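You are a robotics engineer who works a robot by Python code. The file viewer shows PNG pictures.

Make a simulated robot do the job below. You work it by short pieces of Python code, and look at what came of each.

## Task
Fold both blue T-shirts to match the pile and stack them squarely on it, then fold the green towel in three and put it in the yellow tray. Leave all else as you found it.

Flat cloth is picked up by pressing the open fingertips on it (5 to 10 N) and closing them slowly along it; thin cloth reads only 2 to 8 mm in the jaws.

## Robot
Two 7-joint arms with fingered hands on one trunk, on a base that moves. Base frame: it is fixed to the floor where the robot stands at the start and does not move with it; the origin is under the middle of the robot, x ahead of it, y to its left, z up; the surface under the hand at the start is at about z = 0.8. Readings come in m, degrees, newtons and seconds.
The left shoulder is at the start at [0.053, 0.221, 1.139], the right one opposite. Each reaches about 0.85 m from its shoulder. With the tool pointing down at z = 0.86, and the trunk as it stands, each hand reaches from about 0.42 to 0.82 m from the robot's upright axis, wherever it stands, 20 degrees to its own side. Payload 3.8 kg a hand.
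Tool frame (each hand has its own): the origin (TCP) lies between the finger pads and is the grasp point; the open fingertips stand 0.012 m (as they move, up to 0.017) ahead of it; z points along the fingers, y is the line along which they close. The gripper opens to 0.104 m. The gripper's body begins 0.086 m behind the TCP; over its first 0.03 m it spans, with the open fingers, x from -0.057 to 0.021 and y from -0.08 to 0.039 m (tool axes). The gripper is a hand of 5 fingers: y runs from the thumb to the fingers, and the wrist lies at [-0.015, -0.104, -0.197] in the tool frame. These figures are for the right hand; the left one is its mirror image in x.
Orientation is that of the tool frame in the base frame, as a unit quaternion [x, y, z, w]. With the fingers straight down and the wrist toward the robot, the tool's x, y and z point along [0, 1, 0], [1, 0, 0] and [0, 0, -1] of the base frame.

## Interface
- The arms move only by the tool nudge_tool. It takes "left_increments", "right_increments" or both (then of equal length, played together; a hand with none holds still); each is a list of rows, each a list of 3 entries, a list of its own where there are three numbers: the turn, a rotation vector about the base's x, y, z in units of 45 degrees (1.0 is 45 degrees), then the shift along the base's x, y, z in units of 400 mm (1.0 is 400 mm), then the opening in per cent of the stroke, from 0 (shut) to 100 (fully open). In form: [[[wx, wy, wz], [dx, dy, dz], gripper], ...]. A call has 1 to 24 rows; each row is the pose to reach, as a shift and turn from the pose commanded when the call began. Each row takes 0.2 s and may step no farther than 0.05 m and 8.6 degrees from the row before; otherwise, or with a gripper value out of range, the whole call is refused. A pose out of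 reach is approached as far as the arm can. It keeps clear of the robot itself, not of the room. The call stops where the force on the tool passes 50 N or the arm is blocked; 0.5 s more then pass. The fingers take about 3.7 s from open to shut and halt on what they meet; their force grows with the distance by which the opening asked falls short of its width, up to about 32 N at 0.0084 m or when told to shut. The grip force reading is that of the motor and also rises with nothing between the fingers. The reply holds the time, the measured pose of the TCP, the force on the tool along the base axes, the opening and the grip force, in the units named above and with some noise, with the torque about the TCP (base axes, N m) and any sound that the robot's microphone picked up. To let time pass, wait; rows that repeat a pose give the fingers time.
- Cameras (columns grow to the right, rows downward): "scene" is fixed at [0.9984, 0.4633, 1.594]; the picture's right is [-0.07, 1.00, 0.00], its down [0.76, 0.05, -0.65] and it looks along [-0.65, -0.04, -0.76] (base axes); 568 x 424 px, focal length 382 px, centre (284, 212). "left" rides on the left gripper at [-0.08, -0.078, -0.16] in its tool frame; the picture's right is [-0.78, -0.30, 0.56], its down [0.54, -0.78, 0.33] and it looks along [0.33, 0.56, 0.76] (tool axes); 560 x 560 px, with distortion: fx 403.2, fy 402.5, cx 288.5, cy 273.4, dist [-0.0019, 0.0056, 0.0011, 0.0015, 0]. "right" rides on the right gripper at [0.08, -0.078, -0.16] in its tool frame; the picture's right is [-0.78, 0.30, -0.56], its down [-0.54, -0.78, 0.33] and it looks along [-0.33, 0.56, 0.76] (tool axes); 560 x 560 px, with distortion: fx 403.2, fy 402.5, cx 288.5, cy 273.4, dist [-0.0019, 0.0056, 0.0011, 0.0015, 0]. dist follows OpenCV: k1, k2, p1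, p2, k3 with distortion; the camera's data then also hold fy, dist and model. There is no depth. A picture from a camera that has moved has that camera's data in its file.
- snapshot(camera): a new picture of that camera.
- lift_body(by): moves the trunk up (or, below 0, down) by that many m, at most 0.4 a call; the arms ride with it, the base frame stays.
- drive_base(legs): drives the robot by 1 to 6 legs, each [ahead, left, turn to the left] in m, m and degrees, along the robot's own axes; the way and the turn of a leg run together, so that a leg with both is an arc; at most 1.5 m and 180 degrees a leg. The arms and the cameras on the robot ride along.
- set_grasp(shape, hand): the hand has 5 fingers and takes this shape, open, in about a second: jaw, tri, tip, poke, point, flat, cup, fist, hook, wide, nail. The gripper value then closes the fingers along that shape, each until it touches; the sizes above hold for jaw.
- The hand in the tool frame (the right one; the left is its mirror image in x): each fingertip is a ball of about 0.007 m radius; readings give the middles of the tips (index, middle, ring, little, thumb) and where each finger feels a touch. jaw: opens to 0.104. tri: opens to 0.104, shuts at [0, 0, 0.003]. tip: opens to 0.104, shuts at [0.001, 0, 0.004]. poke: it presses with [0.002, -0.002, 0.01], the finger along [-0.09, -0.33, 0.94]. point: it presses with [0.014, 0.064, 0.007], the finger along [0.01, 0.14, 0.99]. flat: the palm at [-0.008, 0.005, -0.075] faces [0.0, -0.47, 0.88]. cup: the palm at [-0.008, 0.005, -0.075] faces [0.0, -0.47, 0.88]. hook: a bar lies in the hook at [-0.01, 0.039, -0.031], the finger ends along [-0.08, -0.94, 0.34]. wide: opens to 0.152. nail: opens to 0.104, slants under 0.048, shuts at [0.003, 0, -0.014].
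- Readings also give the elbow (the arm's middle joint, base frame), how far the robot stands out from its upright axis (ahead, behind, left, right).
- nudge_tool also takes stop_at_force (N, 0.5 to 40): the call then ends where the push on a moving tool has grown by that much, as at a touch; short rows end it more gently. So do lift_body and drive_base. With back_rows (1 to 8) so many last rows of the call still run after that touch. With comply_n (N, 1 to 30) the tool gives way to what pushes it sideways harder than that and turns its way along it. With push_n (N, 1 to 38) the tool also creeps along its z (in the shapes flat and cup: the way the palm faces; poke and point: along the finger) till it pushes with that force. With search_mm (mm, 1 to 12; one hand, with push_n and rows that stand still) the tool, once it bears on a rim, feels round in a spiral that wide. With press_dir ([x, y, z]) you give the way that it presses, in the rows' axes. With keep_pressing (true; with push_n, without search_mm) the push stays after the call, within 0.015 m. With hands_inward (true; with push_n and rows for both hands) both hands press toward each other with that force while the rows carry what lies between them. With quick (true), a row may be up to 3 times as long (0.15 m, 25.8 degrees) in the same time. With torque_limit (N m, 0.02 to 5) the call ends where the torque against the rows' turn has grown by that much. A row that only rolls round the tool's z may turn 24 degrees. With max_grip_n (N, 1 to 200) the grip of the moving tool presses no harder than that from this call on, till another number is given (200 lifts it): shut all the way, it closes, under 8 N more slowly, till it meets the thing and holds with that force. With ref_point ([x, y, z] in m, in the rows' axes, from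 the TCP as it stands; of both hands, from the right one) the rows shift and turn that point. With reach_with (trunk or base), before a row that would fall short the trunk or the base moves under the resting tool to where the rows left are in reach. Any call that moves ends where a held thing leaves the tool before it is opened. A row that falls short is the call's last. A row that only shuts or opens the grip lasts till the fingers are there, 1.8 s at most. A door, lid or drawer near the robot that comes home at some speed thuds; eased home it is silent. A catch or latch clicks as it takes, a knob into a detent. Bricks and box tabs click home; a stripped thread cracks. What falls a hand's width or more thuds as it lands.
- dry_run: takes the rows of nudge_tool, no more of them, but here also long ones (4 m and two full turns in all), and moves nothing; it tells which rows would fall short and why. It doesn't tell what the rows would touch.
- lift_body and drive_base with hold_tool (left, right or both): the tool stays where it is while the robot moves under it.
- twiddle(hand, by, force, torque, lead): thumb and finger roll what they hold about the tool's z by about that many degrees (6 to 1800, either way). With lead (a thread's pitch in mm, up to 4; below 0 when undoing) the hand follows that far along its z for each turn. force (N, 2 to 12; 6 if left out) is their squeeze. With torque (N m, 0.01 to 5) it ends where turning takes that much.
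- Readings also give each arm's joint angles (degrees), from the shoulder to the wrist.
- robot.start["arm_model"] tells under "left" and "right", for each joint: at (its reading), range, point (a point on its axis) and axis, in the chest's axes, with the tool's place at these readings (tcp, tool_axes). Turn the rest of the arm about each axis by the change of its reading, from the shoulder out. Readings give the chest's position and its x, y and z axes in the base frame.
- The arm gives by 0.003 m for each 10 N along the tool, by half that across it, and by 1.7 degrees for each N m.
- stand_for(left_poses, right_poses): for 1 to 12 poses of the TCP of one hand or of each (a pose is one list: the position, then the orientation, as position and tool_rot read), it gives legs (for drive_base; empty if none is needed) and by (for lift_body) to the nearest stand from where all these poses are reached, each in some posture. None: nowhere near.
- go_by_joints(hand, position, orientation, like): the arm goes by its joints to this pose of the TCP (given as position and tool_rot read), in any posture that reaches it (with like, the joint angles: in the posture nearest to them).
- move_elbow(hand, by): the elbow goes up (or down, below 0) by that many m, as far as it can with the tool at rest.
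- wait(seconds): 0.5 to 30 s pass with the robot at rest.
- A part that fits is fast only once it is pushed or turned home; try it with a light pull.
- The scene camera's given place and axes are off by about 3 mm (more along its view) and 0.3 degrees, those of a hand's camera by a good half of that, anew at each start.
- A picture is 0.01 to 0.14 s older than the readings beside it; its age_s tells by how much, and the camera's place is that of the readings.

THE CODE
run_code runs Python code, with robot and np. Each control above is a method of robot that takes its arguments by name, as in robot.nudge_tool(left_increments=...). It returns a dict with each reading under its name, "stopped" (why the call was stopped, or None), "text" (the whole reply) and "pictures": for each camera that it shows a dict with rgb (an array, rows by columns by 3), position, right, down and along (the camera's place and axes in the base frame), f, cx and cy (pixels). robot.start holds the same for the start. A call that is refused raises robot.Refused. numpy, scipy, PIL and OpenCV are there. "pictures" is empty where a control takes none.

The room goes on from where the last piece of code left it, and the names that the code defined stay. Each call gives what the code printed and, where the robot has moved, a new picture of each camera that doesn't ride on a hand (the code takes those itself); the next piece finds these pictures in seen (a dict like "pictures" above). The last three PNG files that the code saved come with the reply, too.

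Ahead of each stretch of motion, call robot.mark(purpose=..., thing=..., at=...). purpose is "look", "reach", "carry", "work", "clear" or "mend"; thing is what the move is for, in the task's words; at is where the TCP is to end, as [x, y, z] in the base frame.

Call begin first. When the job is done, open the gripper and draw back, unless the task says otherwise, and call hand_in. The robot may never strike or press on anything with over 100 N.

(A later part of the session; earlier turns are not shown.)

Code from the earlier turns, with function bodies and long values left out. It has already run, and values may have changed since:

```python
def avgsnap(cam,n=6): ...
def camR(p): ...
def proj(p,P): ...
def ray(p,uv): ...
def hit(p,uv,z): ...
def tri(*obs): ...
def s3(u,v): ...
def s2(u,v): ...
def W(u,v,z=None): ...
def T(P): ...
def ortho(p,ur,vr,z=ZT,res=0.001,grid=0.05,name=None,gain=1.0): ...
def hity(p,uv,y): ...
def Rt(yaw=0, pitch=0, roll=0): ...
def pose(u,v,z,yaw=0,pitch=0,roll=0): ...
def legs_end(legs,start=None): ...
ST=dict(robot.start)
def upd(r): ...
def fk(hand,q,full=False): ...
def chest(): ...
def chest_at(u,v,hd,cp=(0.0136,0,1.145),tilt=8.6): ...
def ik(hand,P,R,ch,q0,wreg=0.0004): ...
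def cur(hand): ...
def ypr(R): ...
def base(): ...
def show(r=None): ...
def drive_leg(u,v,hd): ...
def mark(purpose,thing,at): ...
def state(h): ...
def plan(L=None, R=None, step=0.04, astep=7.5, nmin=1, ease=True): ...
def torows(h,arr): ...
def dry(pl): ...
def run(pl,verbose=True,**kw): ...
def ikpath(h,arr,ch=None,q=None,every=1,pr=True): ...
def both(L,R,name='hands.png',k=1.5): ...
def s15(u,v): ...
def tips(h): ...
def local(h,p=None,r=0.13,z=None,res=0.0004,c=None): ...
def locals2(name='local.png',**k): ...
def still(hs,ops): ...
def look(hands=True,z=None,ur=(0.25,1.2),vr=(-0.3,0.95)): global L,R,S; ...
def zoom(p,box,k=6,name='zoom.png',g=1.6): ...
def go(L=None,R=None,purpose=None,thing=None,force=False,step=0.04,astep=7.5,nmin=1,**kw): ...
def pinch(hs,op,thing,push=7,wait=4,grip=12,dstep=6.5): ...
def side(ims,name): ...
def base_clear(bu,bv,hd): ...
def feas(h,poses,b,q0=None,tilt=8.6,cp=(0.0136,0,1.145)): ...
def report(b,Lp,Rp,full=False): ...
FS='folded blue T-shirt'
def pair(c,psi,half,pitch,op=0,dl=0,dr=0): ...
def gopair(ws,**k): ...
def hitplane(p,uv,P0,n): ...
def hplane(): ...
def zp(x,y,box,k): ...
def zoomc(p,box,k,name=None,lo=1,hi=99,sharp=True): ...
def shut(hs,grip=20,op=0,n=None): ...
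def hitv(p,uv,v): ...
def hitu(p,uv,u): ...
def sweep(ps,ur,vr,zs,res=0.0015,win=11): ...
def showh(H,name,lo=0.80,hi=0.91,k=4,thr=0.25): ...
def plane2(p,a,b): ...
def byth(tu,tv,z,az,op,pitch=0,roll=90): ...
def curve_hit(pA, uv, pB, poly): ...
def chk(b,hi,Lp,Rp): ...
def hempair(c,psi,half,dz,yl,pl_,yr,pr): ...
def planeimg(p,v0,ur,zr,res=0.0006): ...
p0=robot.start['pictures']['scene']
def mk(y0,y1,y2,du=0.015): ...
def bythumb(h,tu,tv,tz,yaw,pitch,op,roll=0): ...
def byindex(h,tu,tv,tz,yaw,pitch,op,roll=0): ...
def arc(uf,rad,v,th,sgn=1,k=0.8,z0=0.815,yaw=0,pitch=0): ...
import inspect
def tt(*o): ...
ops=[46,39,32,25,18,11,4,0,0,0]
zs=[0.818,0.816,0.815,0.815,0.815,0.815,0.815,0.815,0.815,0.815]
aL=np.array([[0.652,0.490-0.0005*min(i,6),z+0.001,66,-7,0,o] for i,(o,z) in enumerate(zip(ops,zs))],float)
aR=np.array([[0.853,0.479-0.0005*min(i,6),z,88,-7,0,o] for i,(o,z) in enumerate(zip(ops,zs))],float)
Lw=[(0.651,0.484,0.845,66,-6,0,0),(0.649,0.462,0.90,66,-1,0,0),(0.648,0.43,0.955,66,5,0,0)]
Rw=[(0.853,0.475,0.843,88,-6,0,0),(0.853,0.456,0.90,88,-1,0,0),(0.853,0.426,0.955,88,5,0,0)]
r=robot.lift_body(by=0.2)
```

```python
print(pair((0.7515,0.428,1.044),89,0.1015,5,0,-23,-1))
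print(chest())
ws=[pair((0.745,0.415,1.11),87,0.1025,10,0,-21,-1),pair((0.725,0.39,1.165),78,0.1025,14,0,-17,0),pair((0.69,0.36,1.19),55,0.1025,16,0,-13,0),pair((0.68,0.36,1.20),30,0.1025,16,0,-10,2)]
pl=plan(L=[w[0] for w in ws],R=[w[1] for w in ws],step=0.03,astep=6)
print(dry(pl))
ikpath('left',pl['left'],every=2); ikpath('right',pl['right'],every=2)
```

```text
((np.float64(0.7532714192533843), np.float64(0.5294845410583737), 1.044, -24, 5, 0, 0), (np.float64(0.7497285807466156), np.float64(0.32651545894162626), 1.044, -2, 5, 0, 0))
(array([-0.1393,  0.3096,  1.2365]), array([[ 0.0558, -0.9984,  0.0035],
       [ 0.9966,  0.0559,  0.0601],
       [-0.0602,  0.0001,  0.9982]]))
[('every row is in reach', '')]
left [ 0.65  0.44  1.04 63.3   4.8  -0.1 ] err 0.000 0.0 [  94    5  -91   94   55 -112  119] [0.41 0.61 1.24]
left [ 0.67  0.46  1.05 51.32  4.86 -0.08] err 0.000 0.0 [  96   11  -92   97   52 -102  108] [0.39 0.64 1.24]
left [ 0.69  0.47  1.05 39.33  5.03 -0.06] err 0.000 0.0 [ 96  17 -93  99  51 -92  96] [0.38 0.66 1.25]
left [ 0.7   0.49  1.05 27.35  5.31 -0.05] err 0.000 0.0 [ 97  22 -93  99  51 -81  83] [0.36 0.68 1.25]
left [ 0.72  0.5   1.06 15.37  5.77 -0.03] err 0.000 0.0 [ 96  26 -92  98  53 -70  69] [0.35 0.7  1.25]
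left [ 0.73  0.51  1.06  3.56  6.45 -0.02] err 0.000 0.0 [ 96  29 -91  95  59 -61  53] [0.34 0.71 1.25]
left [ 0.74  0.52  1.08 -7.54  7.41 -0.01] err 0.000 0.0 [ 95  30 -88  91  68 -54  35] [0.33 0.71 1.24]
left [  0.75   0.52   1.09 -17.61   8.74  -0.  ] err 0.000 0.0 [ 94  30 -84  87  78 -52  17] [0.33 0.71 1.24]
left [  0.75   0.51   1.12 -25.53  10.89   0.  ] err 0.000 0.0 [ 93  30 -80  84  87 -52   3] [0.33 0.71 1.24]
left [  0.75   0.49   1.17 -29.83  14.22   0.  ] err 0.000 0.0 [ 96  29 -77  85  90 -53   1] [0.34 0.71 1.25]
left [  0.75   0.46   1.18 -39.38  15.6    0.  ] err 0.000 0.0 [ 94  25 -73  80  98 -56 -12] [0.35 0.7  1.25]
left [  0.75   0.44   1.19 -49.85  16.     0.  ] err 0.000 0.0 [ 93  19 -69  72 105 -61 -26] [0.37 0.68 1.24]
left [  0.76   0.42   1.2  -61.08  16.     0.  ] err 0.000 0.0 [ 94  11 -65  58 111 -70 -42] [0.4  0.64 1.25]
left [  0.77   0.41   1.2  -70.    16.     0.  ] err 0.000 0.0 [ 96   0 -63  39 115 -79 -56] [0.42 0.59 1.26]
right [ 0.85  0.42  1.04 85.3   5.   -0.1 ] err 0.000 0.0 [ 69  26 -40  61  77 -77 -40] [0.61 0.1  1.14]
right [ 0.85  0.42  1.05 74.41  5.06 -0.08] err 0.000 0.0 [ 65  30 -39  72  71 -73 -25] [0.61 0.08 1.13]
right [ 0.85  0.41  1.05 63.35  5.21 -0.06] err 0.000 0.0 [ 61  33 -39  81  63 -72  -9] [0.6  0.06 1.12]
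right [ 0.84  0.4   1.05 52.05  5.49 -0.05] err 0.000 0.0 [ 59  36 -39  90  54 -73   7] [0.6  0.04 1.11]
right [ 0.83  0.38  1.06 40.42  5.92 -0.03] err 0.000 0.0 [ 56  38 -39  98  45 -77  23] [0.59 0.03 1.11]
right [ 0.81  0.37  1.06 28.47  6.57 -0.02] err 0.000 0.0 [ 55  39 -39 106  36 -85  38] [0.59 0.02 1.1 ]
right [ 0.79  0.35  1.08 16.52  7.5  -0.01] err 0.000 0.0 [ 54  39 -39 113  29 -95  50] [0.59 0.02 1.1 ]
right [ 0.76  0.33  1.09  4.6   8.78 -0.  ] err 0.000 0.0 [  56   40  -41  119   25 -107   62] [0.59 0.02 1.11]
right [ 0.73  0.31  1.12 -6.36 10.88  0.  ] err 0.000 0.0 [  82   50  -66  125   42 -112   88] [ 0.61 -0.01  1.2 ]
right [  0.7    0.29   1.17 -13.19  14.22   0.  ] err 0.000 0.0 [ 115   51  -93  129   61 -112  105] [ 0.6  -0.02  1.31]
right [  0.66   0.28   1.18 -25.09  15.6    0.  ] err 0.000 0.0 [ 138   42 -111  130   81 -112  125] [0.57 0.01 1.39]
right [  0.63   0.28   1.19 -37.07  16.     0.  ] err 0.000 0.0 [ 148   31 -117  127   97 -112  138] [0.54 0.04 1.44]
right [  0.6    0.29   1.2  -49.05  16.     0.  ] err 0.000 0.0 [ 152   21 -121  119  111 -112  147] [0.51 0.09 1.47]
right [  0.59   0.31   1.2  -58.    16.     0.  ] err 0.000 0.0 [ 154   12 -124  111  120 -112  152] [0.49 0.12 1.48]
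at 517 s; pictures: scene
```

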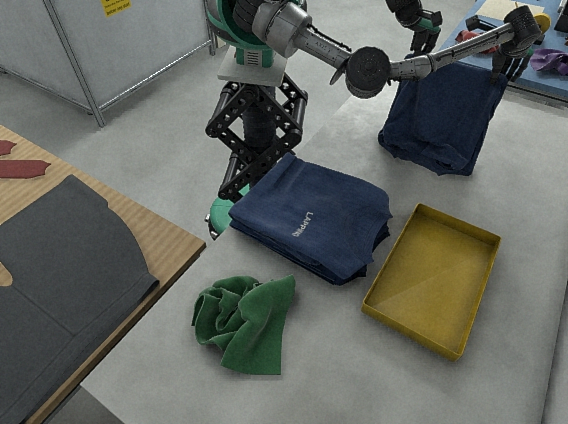

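```python
def pr2(c,yaw,half,pitch,dl=0,dr=0,op=0):
    return pair(c,yaw+90,half,pitch,op,dl,dr)
print(pr2((0.7515,0.428,1.044),89,0.1015,5,-23,-1))
ws=[pr2((0.745,0.412,1.11),87,0.1025,10,-22,-1),pr2((0.728,0.39,1.165),78,0.1025,14,-19,0),pr2((0.70,0.37,1.185),55,0.1025,16,-15,0),pr2((0.69,0.37,1.19),30,0.1025,16,-12,2)]
pl=plan(L=[w[0] for w in ws],R=[w[1] for w in ws],step=0.03,astep=6)
print(dry(pl))
_=ikpath('left',pl['left'],every=2); _=ikpath('right',pl['right'],every=2)
```

```text
((np.float64(0.6500154589416263), np.float64(0.42977141925338425), 1.044, 66, 5, 0, 0), (np.float64(0.8529845410583736), np.float64(0.42622858074661574), 1.044, 88, 5, 0, 0))
[('every row is in reach', '')]
left [ 0.65  0.43  1.06 66.23  5.93 -0.07] err 0.000 0.0 [ 100    3  -95   93   62 -112  124] [0.41 0.6  1.27]
left [ 0.64  0.42  1.11 64.92 10.16  0.  ] err 0.000 0.0 [ 112    0  -97   93   71 -112  125] [0.41 0.58 1.32]
left [ 0.63  0.41  1.16 60.55 13.48  0.  ] err 0.000 0.0 [ 119    1  -96   97   74 -112  122] [0.39 0.58 1.36]
left [ 0.62  0.42  1.18 51.79 15.25  0.  ] err 0.000 0.0 [ 122    6  -95  105   72 -109  117] [0.38 0.6  1.37]
left [ 0.62  0.43  1.18 42.27 15.97  0.  ] err 0.000 0.0 [ 123   13  -94  112   69 -103  110] [0.36 0.63 1.38]
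left [ 0.62  0.44  1.19 31.95 16.    0.  ] err 0.000 0.0 [122  21 -94 117  65 -94 101] [0.34 0.66 1.37]
left [ 0.63  0.45  1.19 20.85 16.    0.  ] err 0.000 0.0 [121  28 -94 119  62 -83  89] [0.31 0.69 1.36]
right [ 0.85  0.42  1.06 87.9   6.07 -0.07] err 0.000 0.0 [ 70  26 -39  60  79 -79 -43] [0.62 0.1  1.15]
right [ 0.85  0.41  1.11 85.88 10.15  0.  ] err 0.000 0.0 [ 70  30 -35  67  81 -80 -38] [0.62 0.08 1.15]
right [ 0.83  0.38  1.16 80.01 13.47  0.  ] err 0.000 0.0 [ 68  37 -31  80  82 -80 -27] [0.61 0.04 1.15]
right [ 0.81  0.34  1.18 68.95 15.25  0.  ] err 0.000 0.0 [ 61  46 -26  96  78 -78 -11] [ 0.6  -0.01  1.14]
right [ 0.79  0.32  1.18 57.59 15.97  0.  ] err 0.000 0.0 [ 56  52 -23 109  72 -77   5] [ 0.58 -0.04  1.14]
right [ 0.77  0.3   1.19 46.2  16.    0.  ] err 0.000 0.0 [ 53  57 -20 119  64 -80  21] [ 0.57 -0.06  1.15]
right [ 0.75  0.28  1.19 34.81 16.    0.  ] err 0.000 0.0 [ 52  59 -21 128  56 -87  36] [ 0.57 -0.07  1.15]
at 517 s; pictures: scene
```

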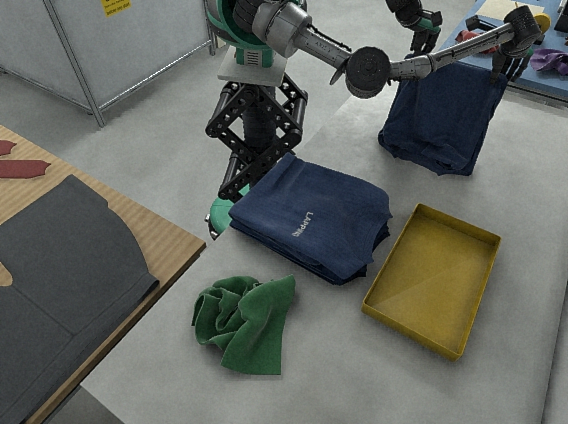

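```python
b=base(); cpos,cax=chest()
d=T(cpos)[:2]-np.array(b[:2]); a=np.radians(b[2]); cpx=d@np.array([np.cos(a),np.sin(a)]); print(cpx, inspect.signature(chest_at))
KW=dict(cp=(cpx,0,cpos[2]),tilt=3.45)
def chk2(b,ws,kw=None):
    kw=kw or KW
    print(b,base_clear(*b))
    for h,i in (('left',0),('right',1)):
        ps=[w[i][:6] for w in ws]
        for p,x in zip(ps,feas(h,ps,b,q0=np.array(ST[h+'_joint angles'],float),**kw)):
            print('  ',h[0],np.round(p,2),'e%.0f m%.0f'%(x[0]*1000,x[1]),x[2],x[3])
chk2((0.216,0.277,25.7),[pr2((0.73,0.40,1.17),78,0.1025,14,-19,0),pr2((0.72,0.42,1.22),58,0.1025,20,-15,0),pr2((0.73,0.47,1.26),36,0.1025,22,-10,2)])
chk2((0.09,0.055,-10),[pr2((0.795,-0.085,1.26),0,0.1025,22,-10,2),pr2((0.795,-0.085,1.215),0,0.1025,22,-10,2),pr2((0.70,-0.085,1.10),0,0.1025,25,-10,2),pr2((0.60,-0.085,1.0),0,0.1025,30,-10,2)])
chk2((-0.03,0.06,-10),[pr2((0.60,-0.085,1.0),0,0.1025,30,-10,2),pr2((0.52,-0.085,0.94),0,0.1025,40,-10,2),pr2((0.456,-0.08,0.895),0,0.1025,50,-8,2),pr2((0.38,-0.08,0.92),0,0.1025,50,-8,2)])
chk2((0.03,0.06,-10),[pr2((0.795,-0.085,1.215),0,0.1025,30,-10,2),pr2((0.60,-0.085,1.0),0,0.1025,30,-10,2),pr2((0.456,-0.08,0.895),0,0.1025,50,-8,2),pr2((0.40,-0.08,0.92),0,0.1025,50,-8,2)])
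```

```text
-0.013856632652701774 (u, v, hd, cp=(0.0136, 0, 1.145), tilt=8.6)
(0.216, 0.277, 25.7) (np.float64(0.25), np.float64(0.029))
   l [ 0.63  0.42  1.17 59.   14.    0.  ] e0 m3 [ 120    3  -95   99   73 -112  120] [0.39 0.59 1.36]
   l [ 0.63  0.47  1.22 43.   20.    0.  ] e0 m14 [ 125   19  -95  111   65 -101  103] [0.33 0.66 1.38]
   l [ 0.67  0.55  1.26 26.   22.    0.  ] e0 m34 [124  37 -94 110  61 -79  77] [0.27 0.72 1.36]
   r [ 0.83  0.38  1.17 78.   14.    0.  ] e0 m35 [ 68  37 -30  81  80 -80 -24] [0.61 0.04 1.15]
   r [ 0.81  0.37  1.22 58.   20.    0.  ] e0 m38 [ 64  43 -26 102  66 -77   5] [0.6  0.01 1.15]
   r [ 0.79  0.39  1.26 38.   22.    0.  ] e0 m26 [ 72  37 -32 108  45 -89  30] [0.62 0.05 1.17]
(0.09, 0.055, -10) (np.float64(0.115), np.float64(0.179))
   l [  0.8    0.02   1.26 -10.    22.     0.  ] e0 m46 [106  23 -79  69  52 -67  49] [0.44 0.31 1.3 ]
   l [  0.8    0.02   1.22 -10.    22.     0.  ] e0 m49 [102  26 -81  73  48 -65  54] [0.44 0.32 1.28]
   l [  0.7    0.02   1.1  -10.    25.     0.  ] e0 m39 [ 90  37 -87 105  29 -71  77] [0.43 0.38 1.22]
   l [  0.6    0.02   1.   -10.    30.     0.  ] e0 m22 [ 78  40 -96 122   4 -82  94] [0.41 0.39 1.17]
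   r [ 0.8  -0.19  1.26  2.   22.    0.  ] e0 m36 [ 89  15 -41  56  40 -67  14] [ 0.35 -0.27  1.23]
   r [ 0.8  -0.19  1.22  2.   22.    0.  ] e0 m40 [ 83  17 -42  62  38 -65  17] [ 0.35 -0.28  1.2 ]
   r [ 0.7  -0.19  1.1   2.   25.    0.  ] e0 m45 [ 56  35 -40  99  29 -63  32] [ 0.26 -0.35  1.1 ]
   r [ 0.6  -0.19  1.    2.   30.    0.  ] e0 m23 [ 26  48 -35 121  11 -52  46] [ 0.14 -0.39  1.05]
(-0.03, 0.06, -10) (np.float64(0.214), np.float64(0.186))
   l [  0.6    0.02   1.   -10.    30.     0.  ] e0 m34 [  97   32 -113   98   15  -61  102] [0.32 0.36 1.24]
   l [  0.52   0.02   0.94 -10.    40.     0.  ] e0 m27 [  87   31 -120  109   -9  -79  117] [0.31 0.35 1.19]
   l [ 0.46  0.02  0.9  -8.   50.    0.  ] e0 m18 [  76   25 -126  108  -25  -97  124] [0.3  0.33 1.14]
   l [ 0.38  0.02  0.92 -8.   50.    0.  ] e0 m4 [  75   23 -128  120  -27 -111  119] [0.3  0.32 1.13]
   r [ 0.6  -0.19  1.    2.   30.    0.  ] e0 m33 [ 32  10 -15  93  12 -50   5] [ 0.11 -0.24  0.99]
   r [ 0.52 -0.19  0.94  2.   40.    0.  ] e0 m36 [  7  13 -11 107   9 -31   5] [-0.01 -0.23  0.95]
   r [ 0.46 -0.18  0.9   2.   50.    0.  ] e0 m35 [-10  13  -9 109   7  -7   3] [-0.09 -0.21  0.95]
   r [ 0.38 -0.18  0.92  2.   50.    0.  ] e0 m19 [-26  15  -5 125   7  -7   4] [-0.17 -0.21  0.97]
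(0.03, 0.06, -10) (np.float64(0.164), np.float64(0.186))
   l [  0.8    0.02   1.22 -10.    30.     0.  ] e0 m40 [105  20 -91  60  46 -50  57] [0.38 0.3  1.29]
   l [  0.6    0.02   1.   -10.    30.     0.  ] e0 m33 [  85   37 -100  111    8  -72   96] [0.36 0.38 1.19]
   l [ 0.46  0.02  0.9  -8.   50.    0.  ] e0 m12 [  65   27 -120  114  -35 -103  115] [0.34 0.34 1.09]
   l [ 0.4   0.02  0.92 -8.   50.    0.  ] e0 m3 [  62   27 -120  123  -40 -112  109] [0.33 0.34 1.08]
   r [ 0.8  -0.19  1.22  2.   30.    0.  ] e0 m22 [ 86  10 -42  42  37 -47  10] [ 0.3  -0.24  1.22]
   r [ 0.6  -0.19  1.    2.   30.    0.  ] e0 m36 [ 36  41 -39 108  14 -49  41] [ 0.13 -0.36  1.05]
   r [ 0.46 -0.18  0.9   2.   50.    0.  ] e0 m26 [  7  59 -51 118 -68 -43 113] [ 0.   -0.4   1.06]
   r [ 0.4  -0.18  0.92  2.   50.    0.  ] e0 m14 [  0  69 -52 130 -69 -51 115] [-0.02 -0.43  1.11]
at 517 s; pictures: none, as the robot has not moved
```

```python
ws=[pr2((0.745,0.412,1.11),87,0.1025,10,-22,-1),pr2((0.733,0.405,1.17),78,0.1025,14,-19,0),pr2((0.74,0.45,1.225),58,0.1025,20,-15,0),pr2((0.775,0.53,1.265),36,0.1025,26,-10,2)]
go(L=[w[0] for w in ws],R=[w[1] for w in ws],purpose='carry',thing=FS,step=0.03,astep=5)
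print([base_clear(0.216+(0.05-0.216)*t,0.277+(0.06-0.277)*t,25.7-35.7*t) for t in (0,0.25,0.5,0.75,1)])
L=avgsnap('left',1);R=avgsnap('right',1);both(L,R)
```

```text
stopped: None [('stops so far', 1)]
t 520.5 base [ 0.216  0.277 25.7  ] trunk [-0.31, 0.147] out [0.67, 0.39, 0.45, 0.43]
left [0.714 0.613 1.266] [25.9 26.  -0.1] F [-0.4 -0.2  0. ] gap 0.0022 gf 24.9 q [ 126   38 -102  102   58  -67   74] el [0.27 0.72 1.36]
right [0.836 0.446 1.266] [38.  26.1  0.2] F [-0.4  0.3 -0.7] gap 0.0066 gf 24.8 q [ 77  30 -40  95  39 -78  30] el [0.62 0.08 1.18]
[(np.float64(0.25), np.float64(0.029)), (np.float64(0.235), np.float64(0.083)), (np.float64(0.183), np.float64(0.14)), (np.float64(0.152), np.float64(0.196)), (np.float64(0.149), np.float64(0.186))]
at 521 s; pictures: scene, hands.png
```

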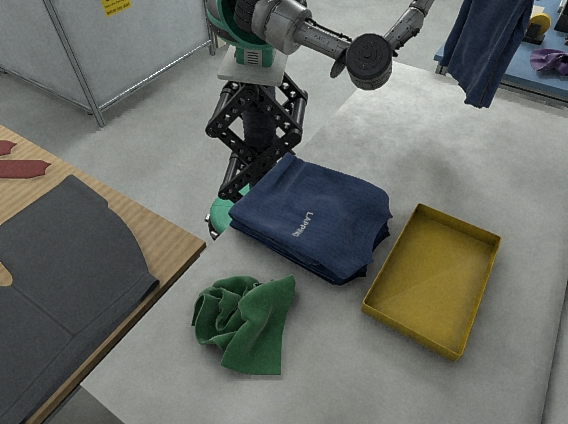

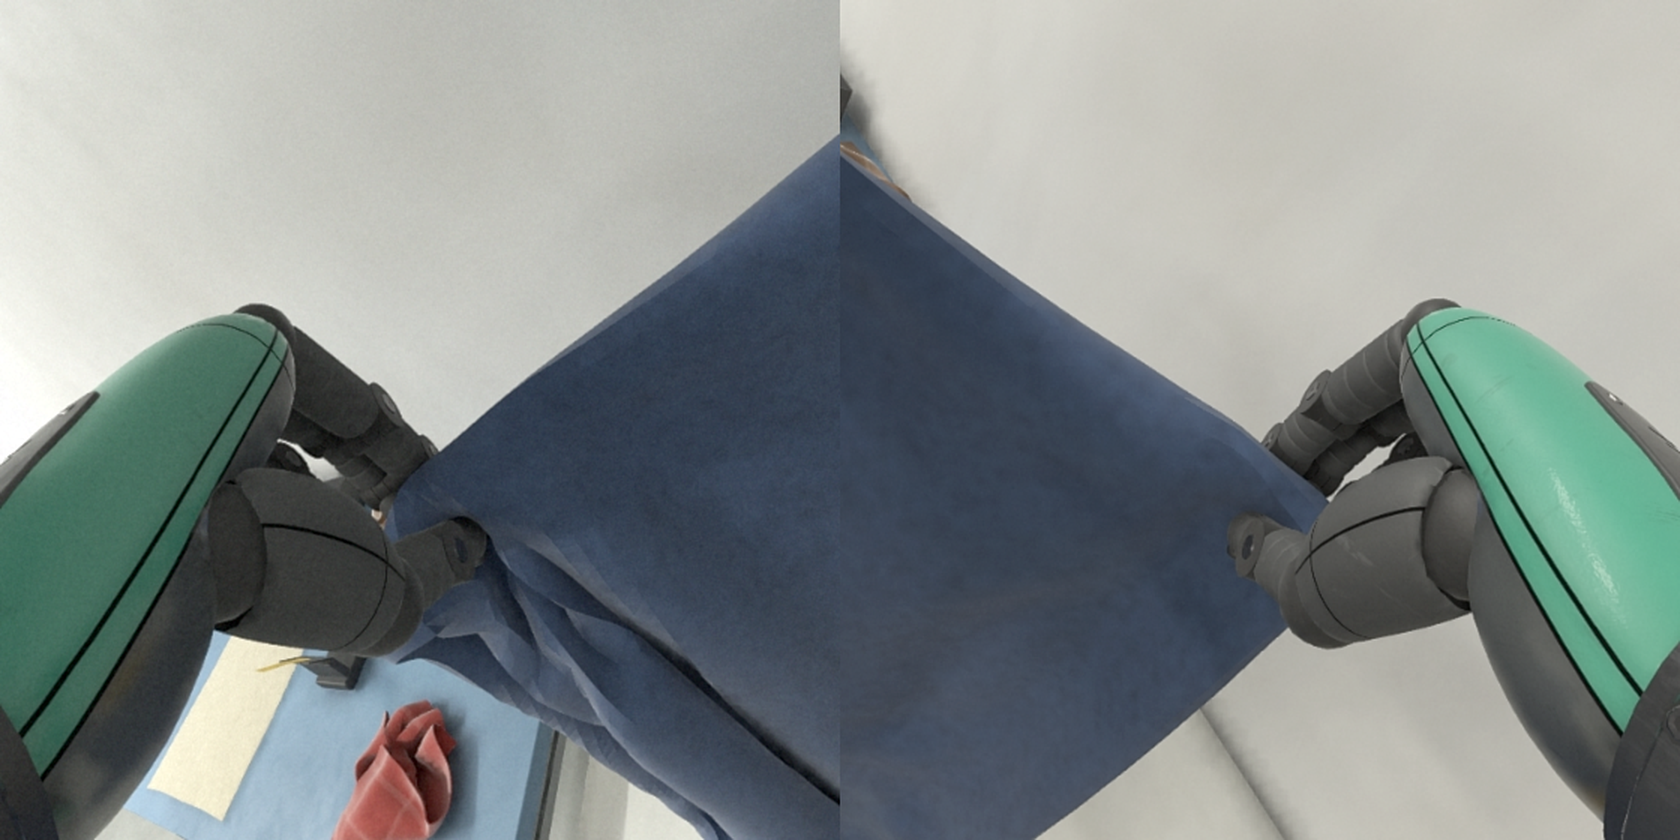

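```python
mark('carry',FS,(0.66,-0.06,1.265))
r=robot.drive_base(legs=[drive_leg(0.05,0.06,-10)]); upd(r); show(r)
S=avgsnap('scene',4);L=avgsnap('left',1);R=avgsnap('right',1);both(L,R)
zoom(S,(200,0,460,300),4,'z1.png',1.4)
```

```text
stopped: None [('stops so far', 1)]
t 523.5 base [  0.043   0.058 -10.1  ] trunk [-0.309, 0.147] out [0.67, 0.37, 0.45, 0.43]
left [0.648 0.041 1.266] [-9.6 26.1 -0.1] F [-0.7 -0.3  0.2] gap 0.002 gf 25.2 q [ 126   38 -102  102   58  -67   74] el [0.35 0.39 1.36]
right [ 0.65  -0.165  1.266] [ 2.6 26.2  0.2] F [-0.2  0.8 -0.5] gap 0.0066 gf 25.1 q [ 77  30 -40  95  39 -78  30] el [ 0.27 -0.34  1.18]
at 524 s; pictures: scene, hands.png, z1.png
```

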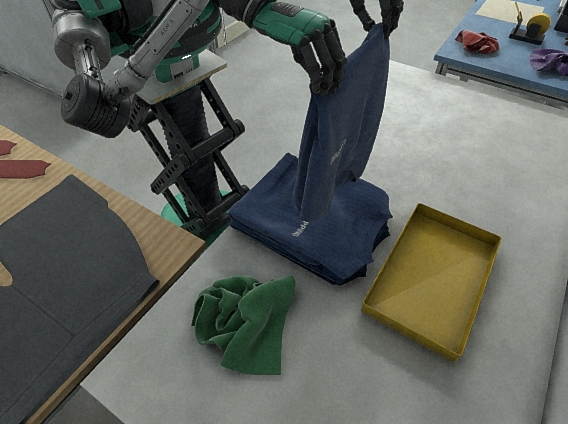

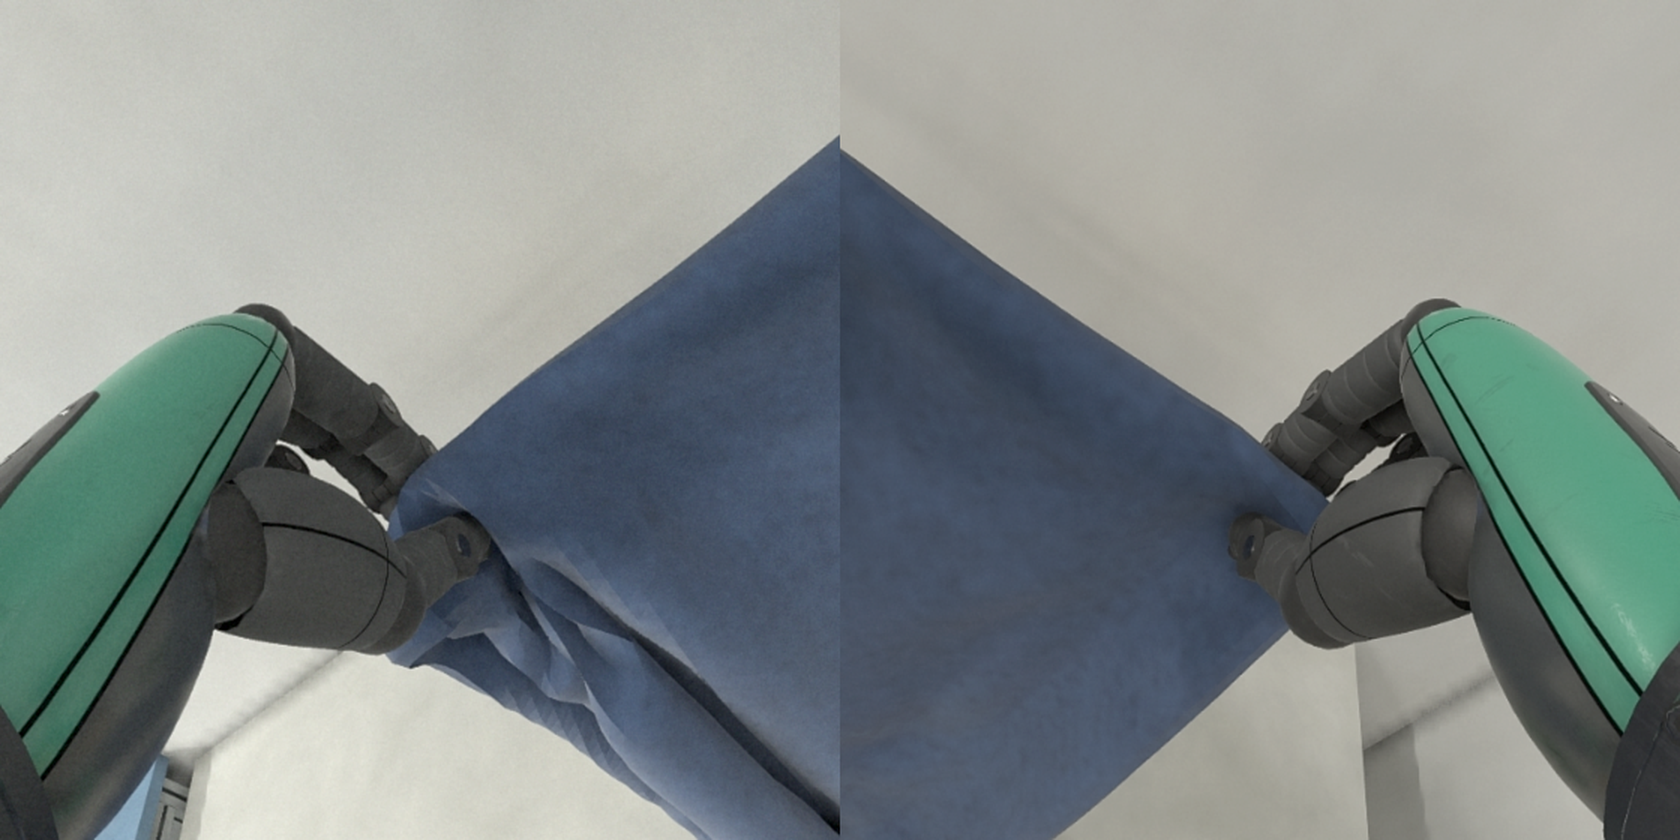

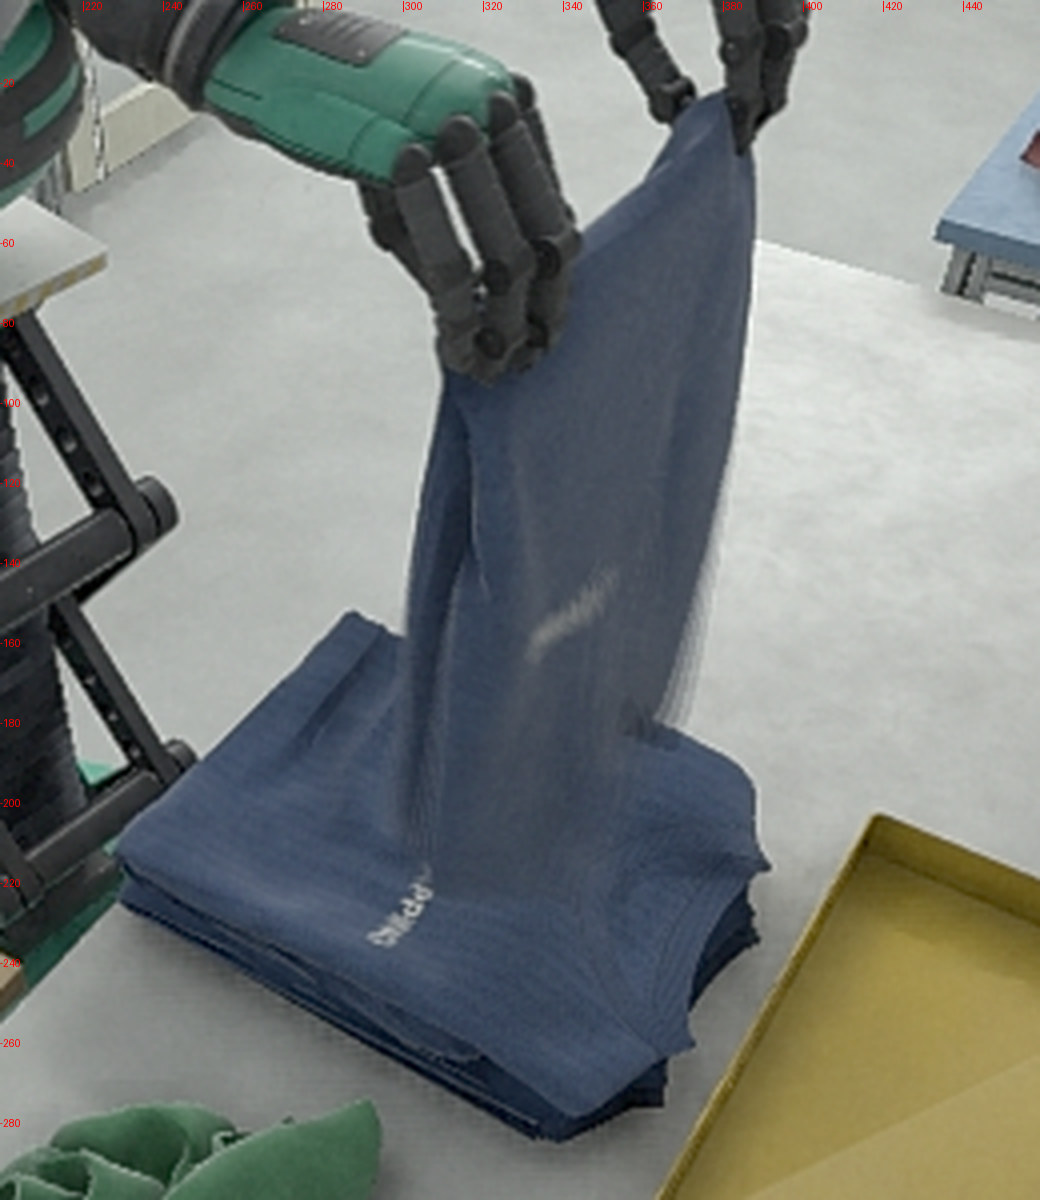

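```python
ws=[pr2((0.72,-0.075,1.262),0,0.1025,27,-9,2),pr2((0.79,-0.083,1.255),0,0.1025,28,-8,2)]
go(L=[w[0] for w in ws],R=[w[1] for w in ws],purpose='carry',thing=FS,step=0.018)
import time
S=avgsnap('scene',1); time.sleep(1.2); S=avgsnap('scene',3)
zoomc(S,(320,40,480,300),5,'z1.png')
```

```text
stopped: None [('stops so far', 1)]
t 529.0 base [  0.043   0.058 -10.   ] trunk [-0.309, 0.147] out [0.81, 0.37, 0.37, 0.34]
left [0.791 0.02  1.254] [-7.8 28.1 -0.1] F [-0.4  0.   0.1] gap 0.002 gf 25.4 q [ 115   20 -102   63   58  -53   60] el [0.39 0.3  1.34]
right [ 0.791 -0.185  1.255] [ 1.7 27.8  0.2] F [-0.1  0.6 -0.6] gap 0.0066 gf 25.0 q [ 89  12 -42  48  38 -56  13] el [ 0.32 -0.25  1.24]
at 530 s; pictures: scene, z1.png
```

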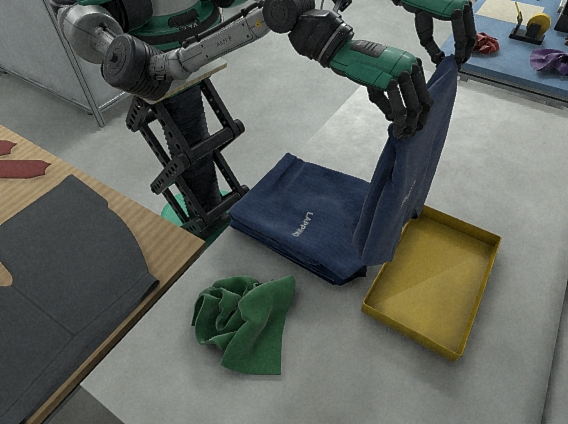

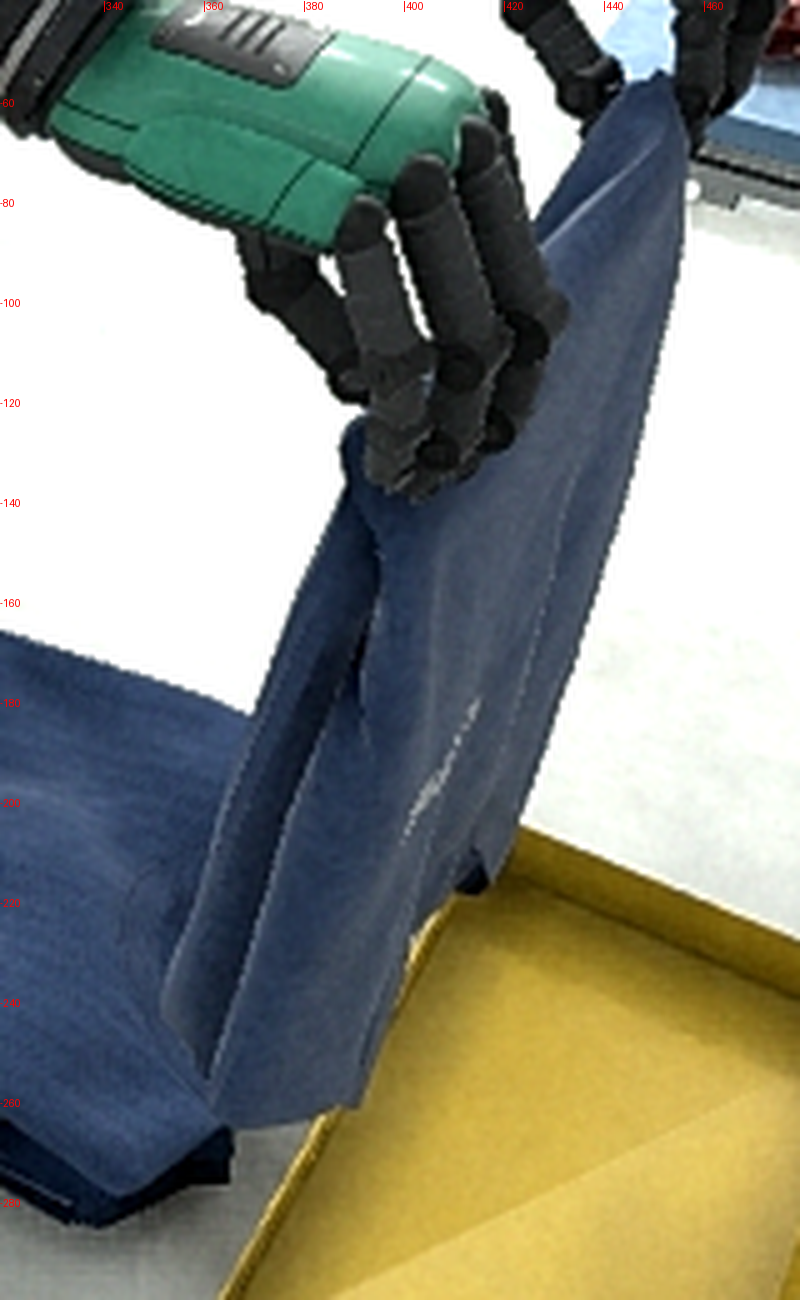

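```python
for nm,uv,vs in [('neckR',(391,260),(-0.14,-0.153,-0.165)),('shR',(362,264),(-0.21,-0.225)),('hemR',(352,241),(-0.2,-0.22)),('neckL',(416,217),(0.0,0.02,0.04,0.07))]:
    print(nm,[np.round(hitv(S,uv,v),3) for v in vs])
# pile (with shirt 1) neck points and corners from the earlier scene picture
for nm,uv in [('s1 neckR',(372,260.5)),('s1 neckL',(391.5,216)),('s1 shR',(342,278)),('s1 foldR',(228,212)),('s1 foldL',(288,152))]:
    print(nm,[T(hit(S,uv,z)).round(3) for z in (0.85,0.86,0.87,0.88)])
zoomc(p0,(215,135,410,300),5,'z2.png')
```

```text
neckR [array([ 0.835, -0.14 ,  0.897]), array([ 0.836, -0.153,  0.914]), array([ 0.837, -0.165,  0.931])]
shR [array([ 0.792, -0.21 ,  0.936]), array([ 0.795, -0.225,  0.959])]
hemR [array([ 0.758, -0.2  ,  0.979]), array([ 0.764, -0.22 ,  1.006])]
neckL [array([0.838, 0.   , 0.903]), array([0.836, 0.02 , 0.882]), array([0.835, 0.04 , 0.86 ]), array([0.832, 0.07 , 0.829])]
s1 neckR [array([ 0.795, -0.131,  0.85 ]), array([ 0.796, -0.138,  0.86 ]), array([ 0.797, -0.145,  0.87 ]), array([ 0.798, -0.152,  0.88 ])]
s1 neckL [array([0.78 , 0.019, 0.85 ]), array([0.782, 0.01 , 0.86 ]), array([0.783, 0.001, 0.87 ]), array([ 0.785, -0.008,  0.88 ])]
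s1 shR [array([ 0.758, -0.21 ,  0.85 ]), array([ 0.759, -0.216,  0.86 ]), array([ 0.761, -0.222,  0.87 ]), array([ 0.763, -0.228,  0.88 ])]
s1 foldR [array([ 0.423, -0.196,  0.85 ]), array([ 0.43 , -0.202,  0.86 ]), array([ 0.436, -0.208,  0.87 ]), array([ 0.442, -0.214,  0.88 ])]
s1 foldL [array([0.427, 0.084, 0.85 ]), array([0.434, 0.075, 0.86 ]), array([0.44 , 0.065, 0.87 ]), array([0.446, 0.055, 0.88 ])]
at 530 s; pictures: z2.png
```

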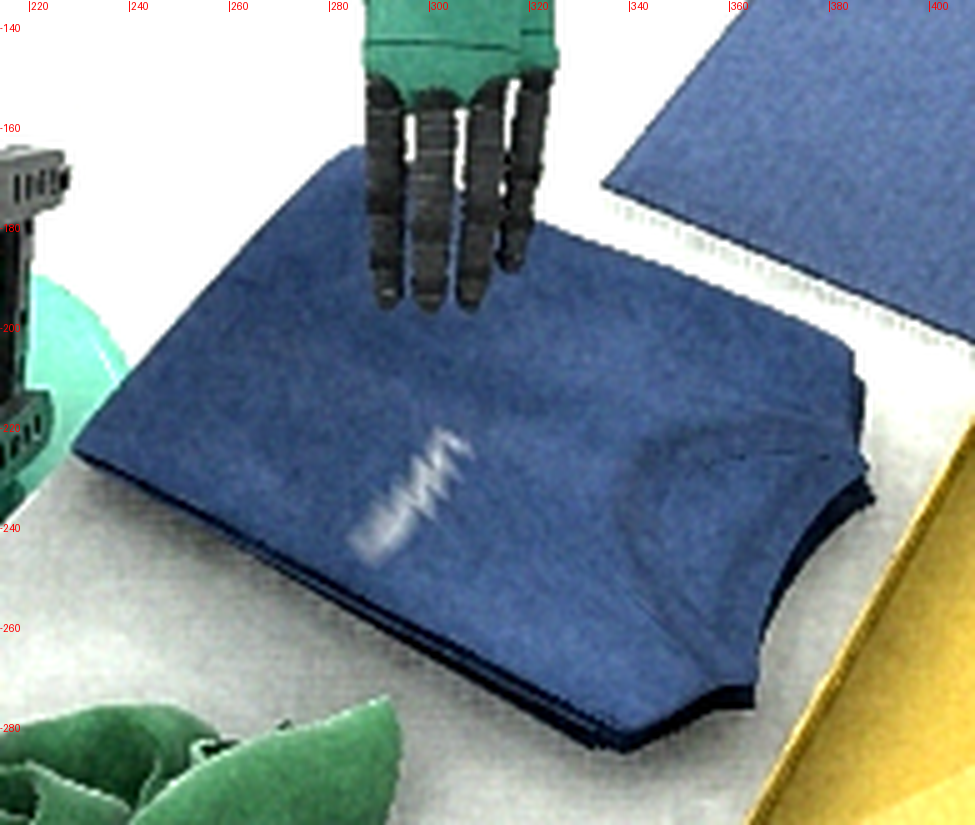

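```python
ws=[pr2((0.772,-0.083,1.222),0,0.1025,28,-8,2),pr2((0.748,-0.083,1.15),0,0.1025,28,-8,2),pr2((0.69,-0.083,1.09),0,0.1025,29,-8,2)]
go(L=[w[0] for w in ws],R=[w[1] for w in ws],purpose='carry',thing=FS,step=0.016)
S=avgsnap('scene',4);L=avgsnap('left',1);R=avgsnap('right',1);both(L,R)
zoomc(S,(215,100,430,300),5,'z1.png')
```

```text
stopped: None [('stops so far', 1)]
t 533.3 base [  0.043   0.058 -10.   ] trunk [-0.309, 0.147] out [0.71, 0.37, 0.42, 0.44]
left [0.69 0.02 1.09] [-7.8 28.9 -0.2] F [-0.2 -0.2  0.4] gap 0.002 gf 25.3 q [ 109   32 -111   99   31  -62   94] el [0.39 0.36 1.29]
right [ 0.69  -0.184  1.09 ] [ 2. 29.  0.] F [ 0.   0.6 -0.2] gap 0.0066 gf 24.9 q [ 57  33 -43  94  26 -55  33] el [ 0.23 -0.34  1.1 ]
at 534 s; pictures: scene, hands.png, z1.png
```

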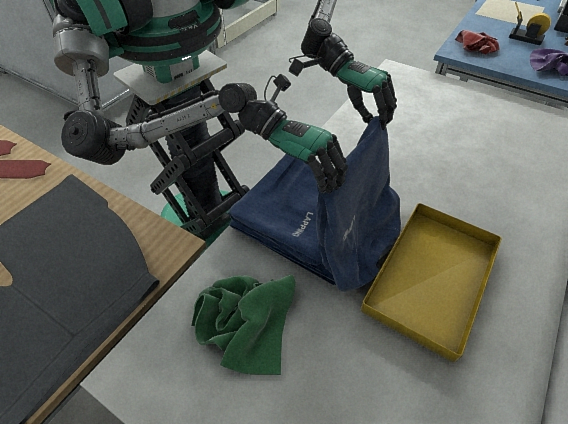

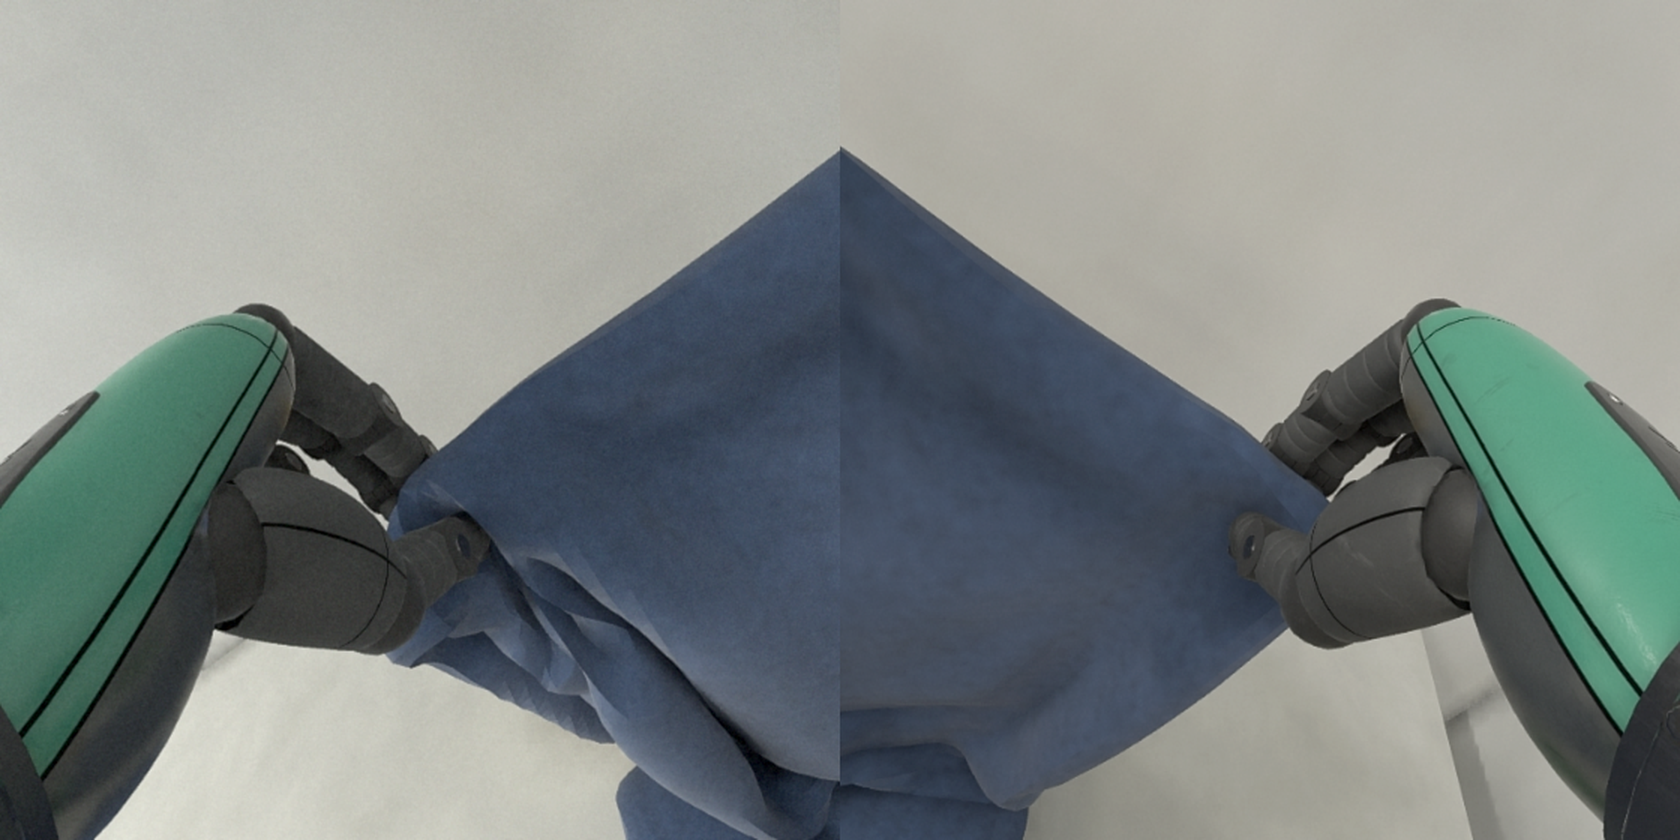

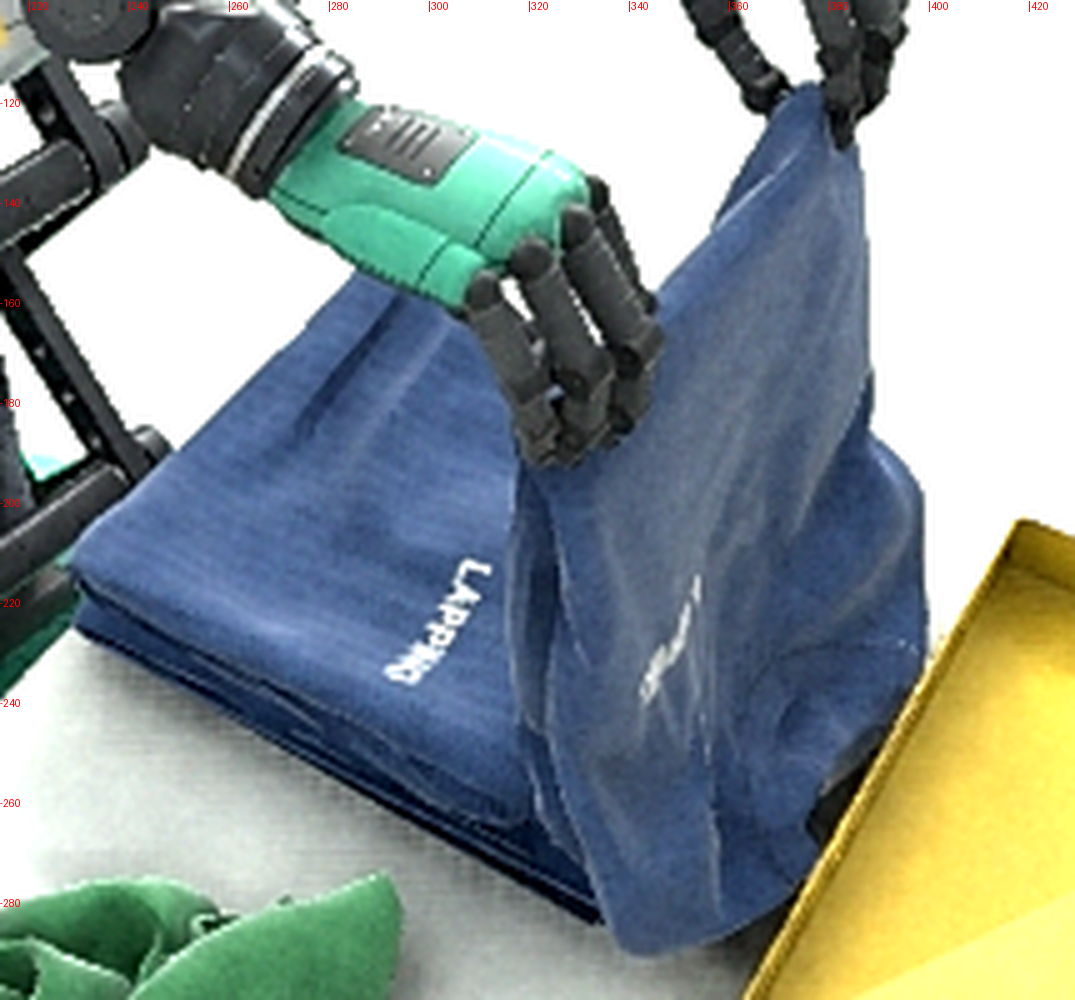

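```python
for nm,uv in [('neckR',(378,274)),('neckL',(399.5,231)),('shR',(342,290)),('shL',(398,198))]:
    print(nm,[T(hit(S,uv,z)).round(3) for z in (0.84,0.855,0.87,0.885)])
for nm,uv in [('p neckR',(364.5,271.5)),('p neckL',(388,227.5)),('p shR',(337,280)),('p shL',(384,204)),('p foldR',(228,224)),('p foldL',(286,163.5))]:
    print(nm,[T(hit(p0,uv,z)).round(3) for z in (0.82,0.83,0.84)])
for nm,uv in [('R hem corner',(120,538)),('R edge',(200,487))]:
    print(nm,[T(hit(R,uv,z)).round(3) for z in (0.88,0.9,0.93)])
for nm,uv in [('L hem corner',(515,555)),('L pile',(412,528))]:
    print(nm,[T(hit(L,uv,z)).round(3) for z in (0.86,0.88,0.9,0.93)])
print('R pile',[T(hit(R,(125,550),z)).round(3) for z in (0.86,0.87)])
```

```text
neckR [array([ 0.82, -0.15,  0.84]), array([ 0.821, -0.16 ,  0.855]), array([ 0.823, -0.17 ,  0.87 ]), array([ 0.824, -0.18 ,  0.885])]
neckL [array([ 0.815, -0.007,  0.84 ]), array([ 0.816, -0.019,  0.855]), array([ 0.818, -0.032,  0.87 ]), array([ 0.819, -0.045,  0.885])]
shR [array([ 0.77 , -0.231,  0.84 ]), array([ 0.772, -0.24 ,  0.855]), array([ 0.775, -0.248,  0.87 ]), array([ 0.777, -0.256,  0.885])]
shL [array([0.769, 0.097, 0.84 ]), array([0.771, 0.082, 0.855]), array([0.774, 0.067, 0.87 ]), array([0.776, 0.052, 0.885])]
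p neckR [array([ 0.789, -0.148,  0.82 ]), array([ 0.79 , -0.154,  0.83 ]), array([ 0.791, -0.161,  0.84 ])]
p neckL [array([0.783, 0.005, 0.82 ]), array([ 0.785, -0.003,  0.83 ]), array([ 0.786, -0.012,  0.84 ])]
p shR [array([ 0.745, -0.203,  0.82 ]), array([ 0.747, -0.209,  0.83 ]), array([ 0.749, -0.215,  0.84 ])]
p shL [array([0.742, 0.075, 0.82 ]), array([0.744, 0.066, 0.83 ]), array([0.746, 0.056, 0.84 ])]
p foldR [array([ 0.43 , -0.209,  0.82 ]), array([ 0.436, -0.215,  0.83 ]), array([ 0.442, -0.221,  0.84 ])]
p foldL [array([0.432, 0.067, 0.82 ]), array([0.438, 0.058, 0.83 ]), array([0.444, 0.048, 0.84 ])]
R hem corner [array([ 0.693, -0.208,  0.88 ]), array([ 0.683, -0.201,  0.9  ]), array([ 0.668, -0.192,  0.93 ])]
R edge [array([ 0.752, -0.26 ,  0.88 ]), array([ 0.738, -0.251,  0.9  ]), array([ 0.718, -0.236,  0.93 ])]
L hem corner [array([0.68 , 0.015, 0.86 ]), array([0.671, 0.012, 0.88 ]), array([0.663, 0.009, 0.9  ]), array([0.65 , 0.004, 0.93 ])]
L pile [array([0.727, 0.078, 0.86 ]), array([0.715, 0.071, 0.88 ]), array([0.704, 0.064, 0.9  ]), array([0.687, 0.053, 0.93 ])]
R pile [array([ 0.696, -0.221,  0.86 ]), array([ 0.691, -0.217,  0.87 ])]
at 534 s; pictures: none, as the robot has not moved
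```

```python
ws=[pr2((0.672,-0.066,1.085),0,0.1025,30,-8,2),pr2((0.60,-0.066,1.02),0,0.1025,33,-7,2),pr2((0.53,-0.073,0.955),0,0.1025,40,-6,2),pr2((0.478,-0.077,0.915),0,0.1025,46,-5,2)]
go(L=[w[0] for w in ws],R=[w[1] for w in ws],purpose='carry',thing=FS,step=0.016)
S=avgsnap('scene',4);L=avgsnap('left',1);R=avgsnap('right',1);both(L,R)
zoomc(S,(200,100,415,300),5,'z1.png')
```

```text
stopped: None [('stops so far', 1)]
t 538.4 base [  0.043   0.058 -10.   ] trunk [-0.309, 0.147] out [0.49, 0.37, 0.38, 0.49]
left [0.477 0.025 0.916] [-5.4 46.2  0.4] F [-0.4 -0.3  0.6] gap 0.002 gf 24.9 q [  75   25 -124  119  -22 -108  118] el [0.38 0.33 1.13]
right [ 0.477 -0.18   0.915] [ 2.4 46.2 -0.3] F [ 0.2  0.9 -0.1] gap 0.0066 gf 24.5 q [-13  43 -23 124 -50 -27  81] el [-0.03 -0.35  1.02]
at 539 s; pictures: scene, hands.png, z1.png
```

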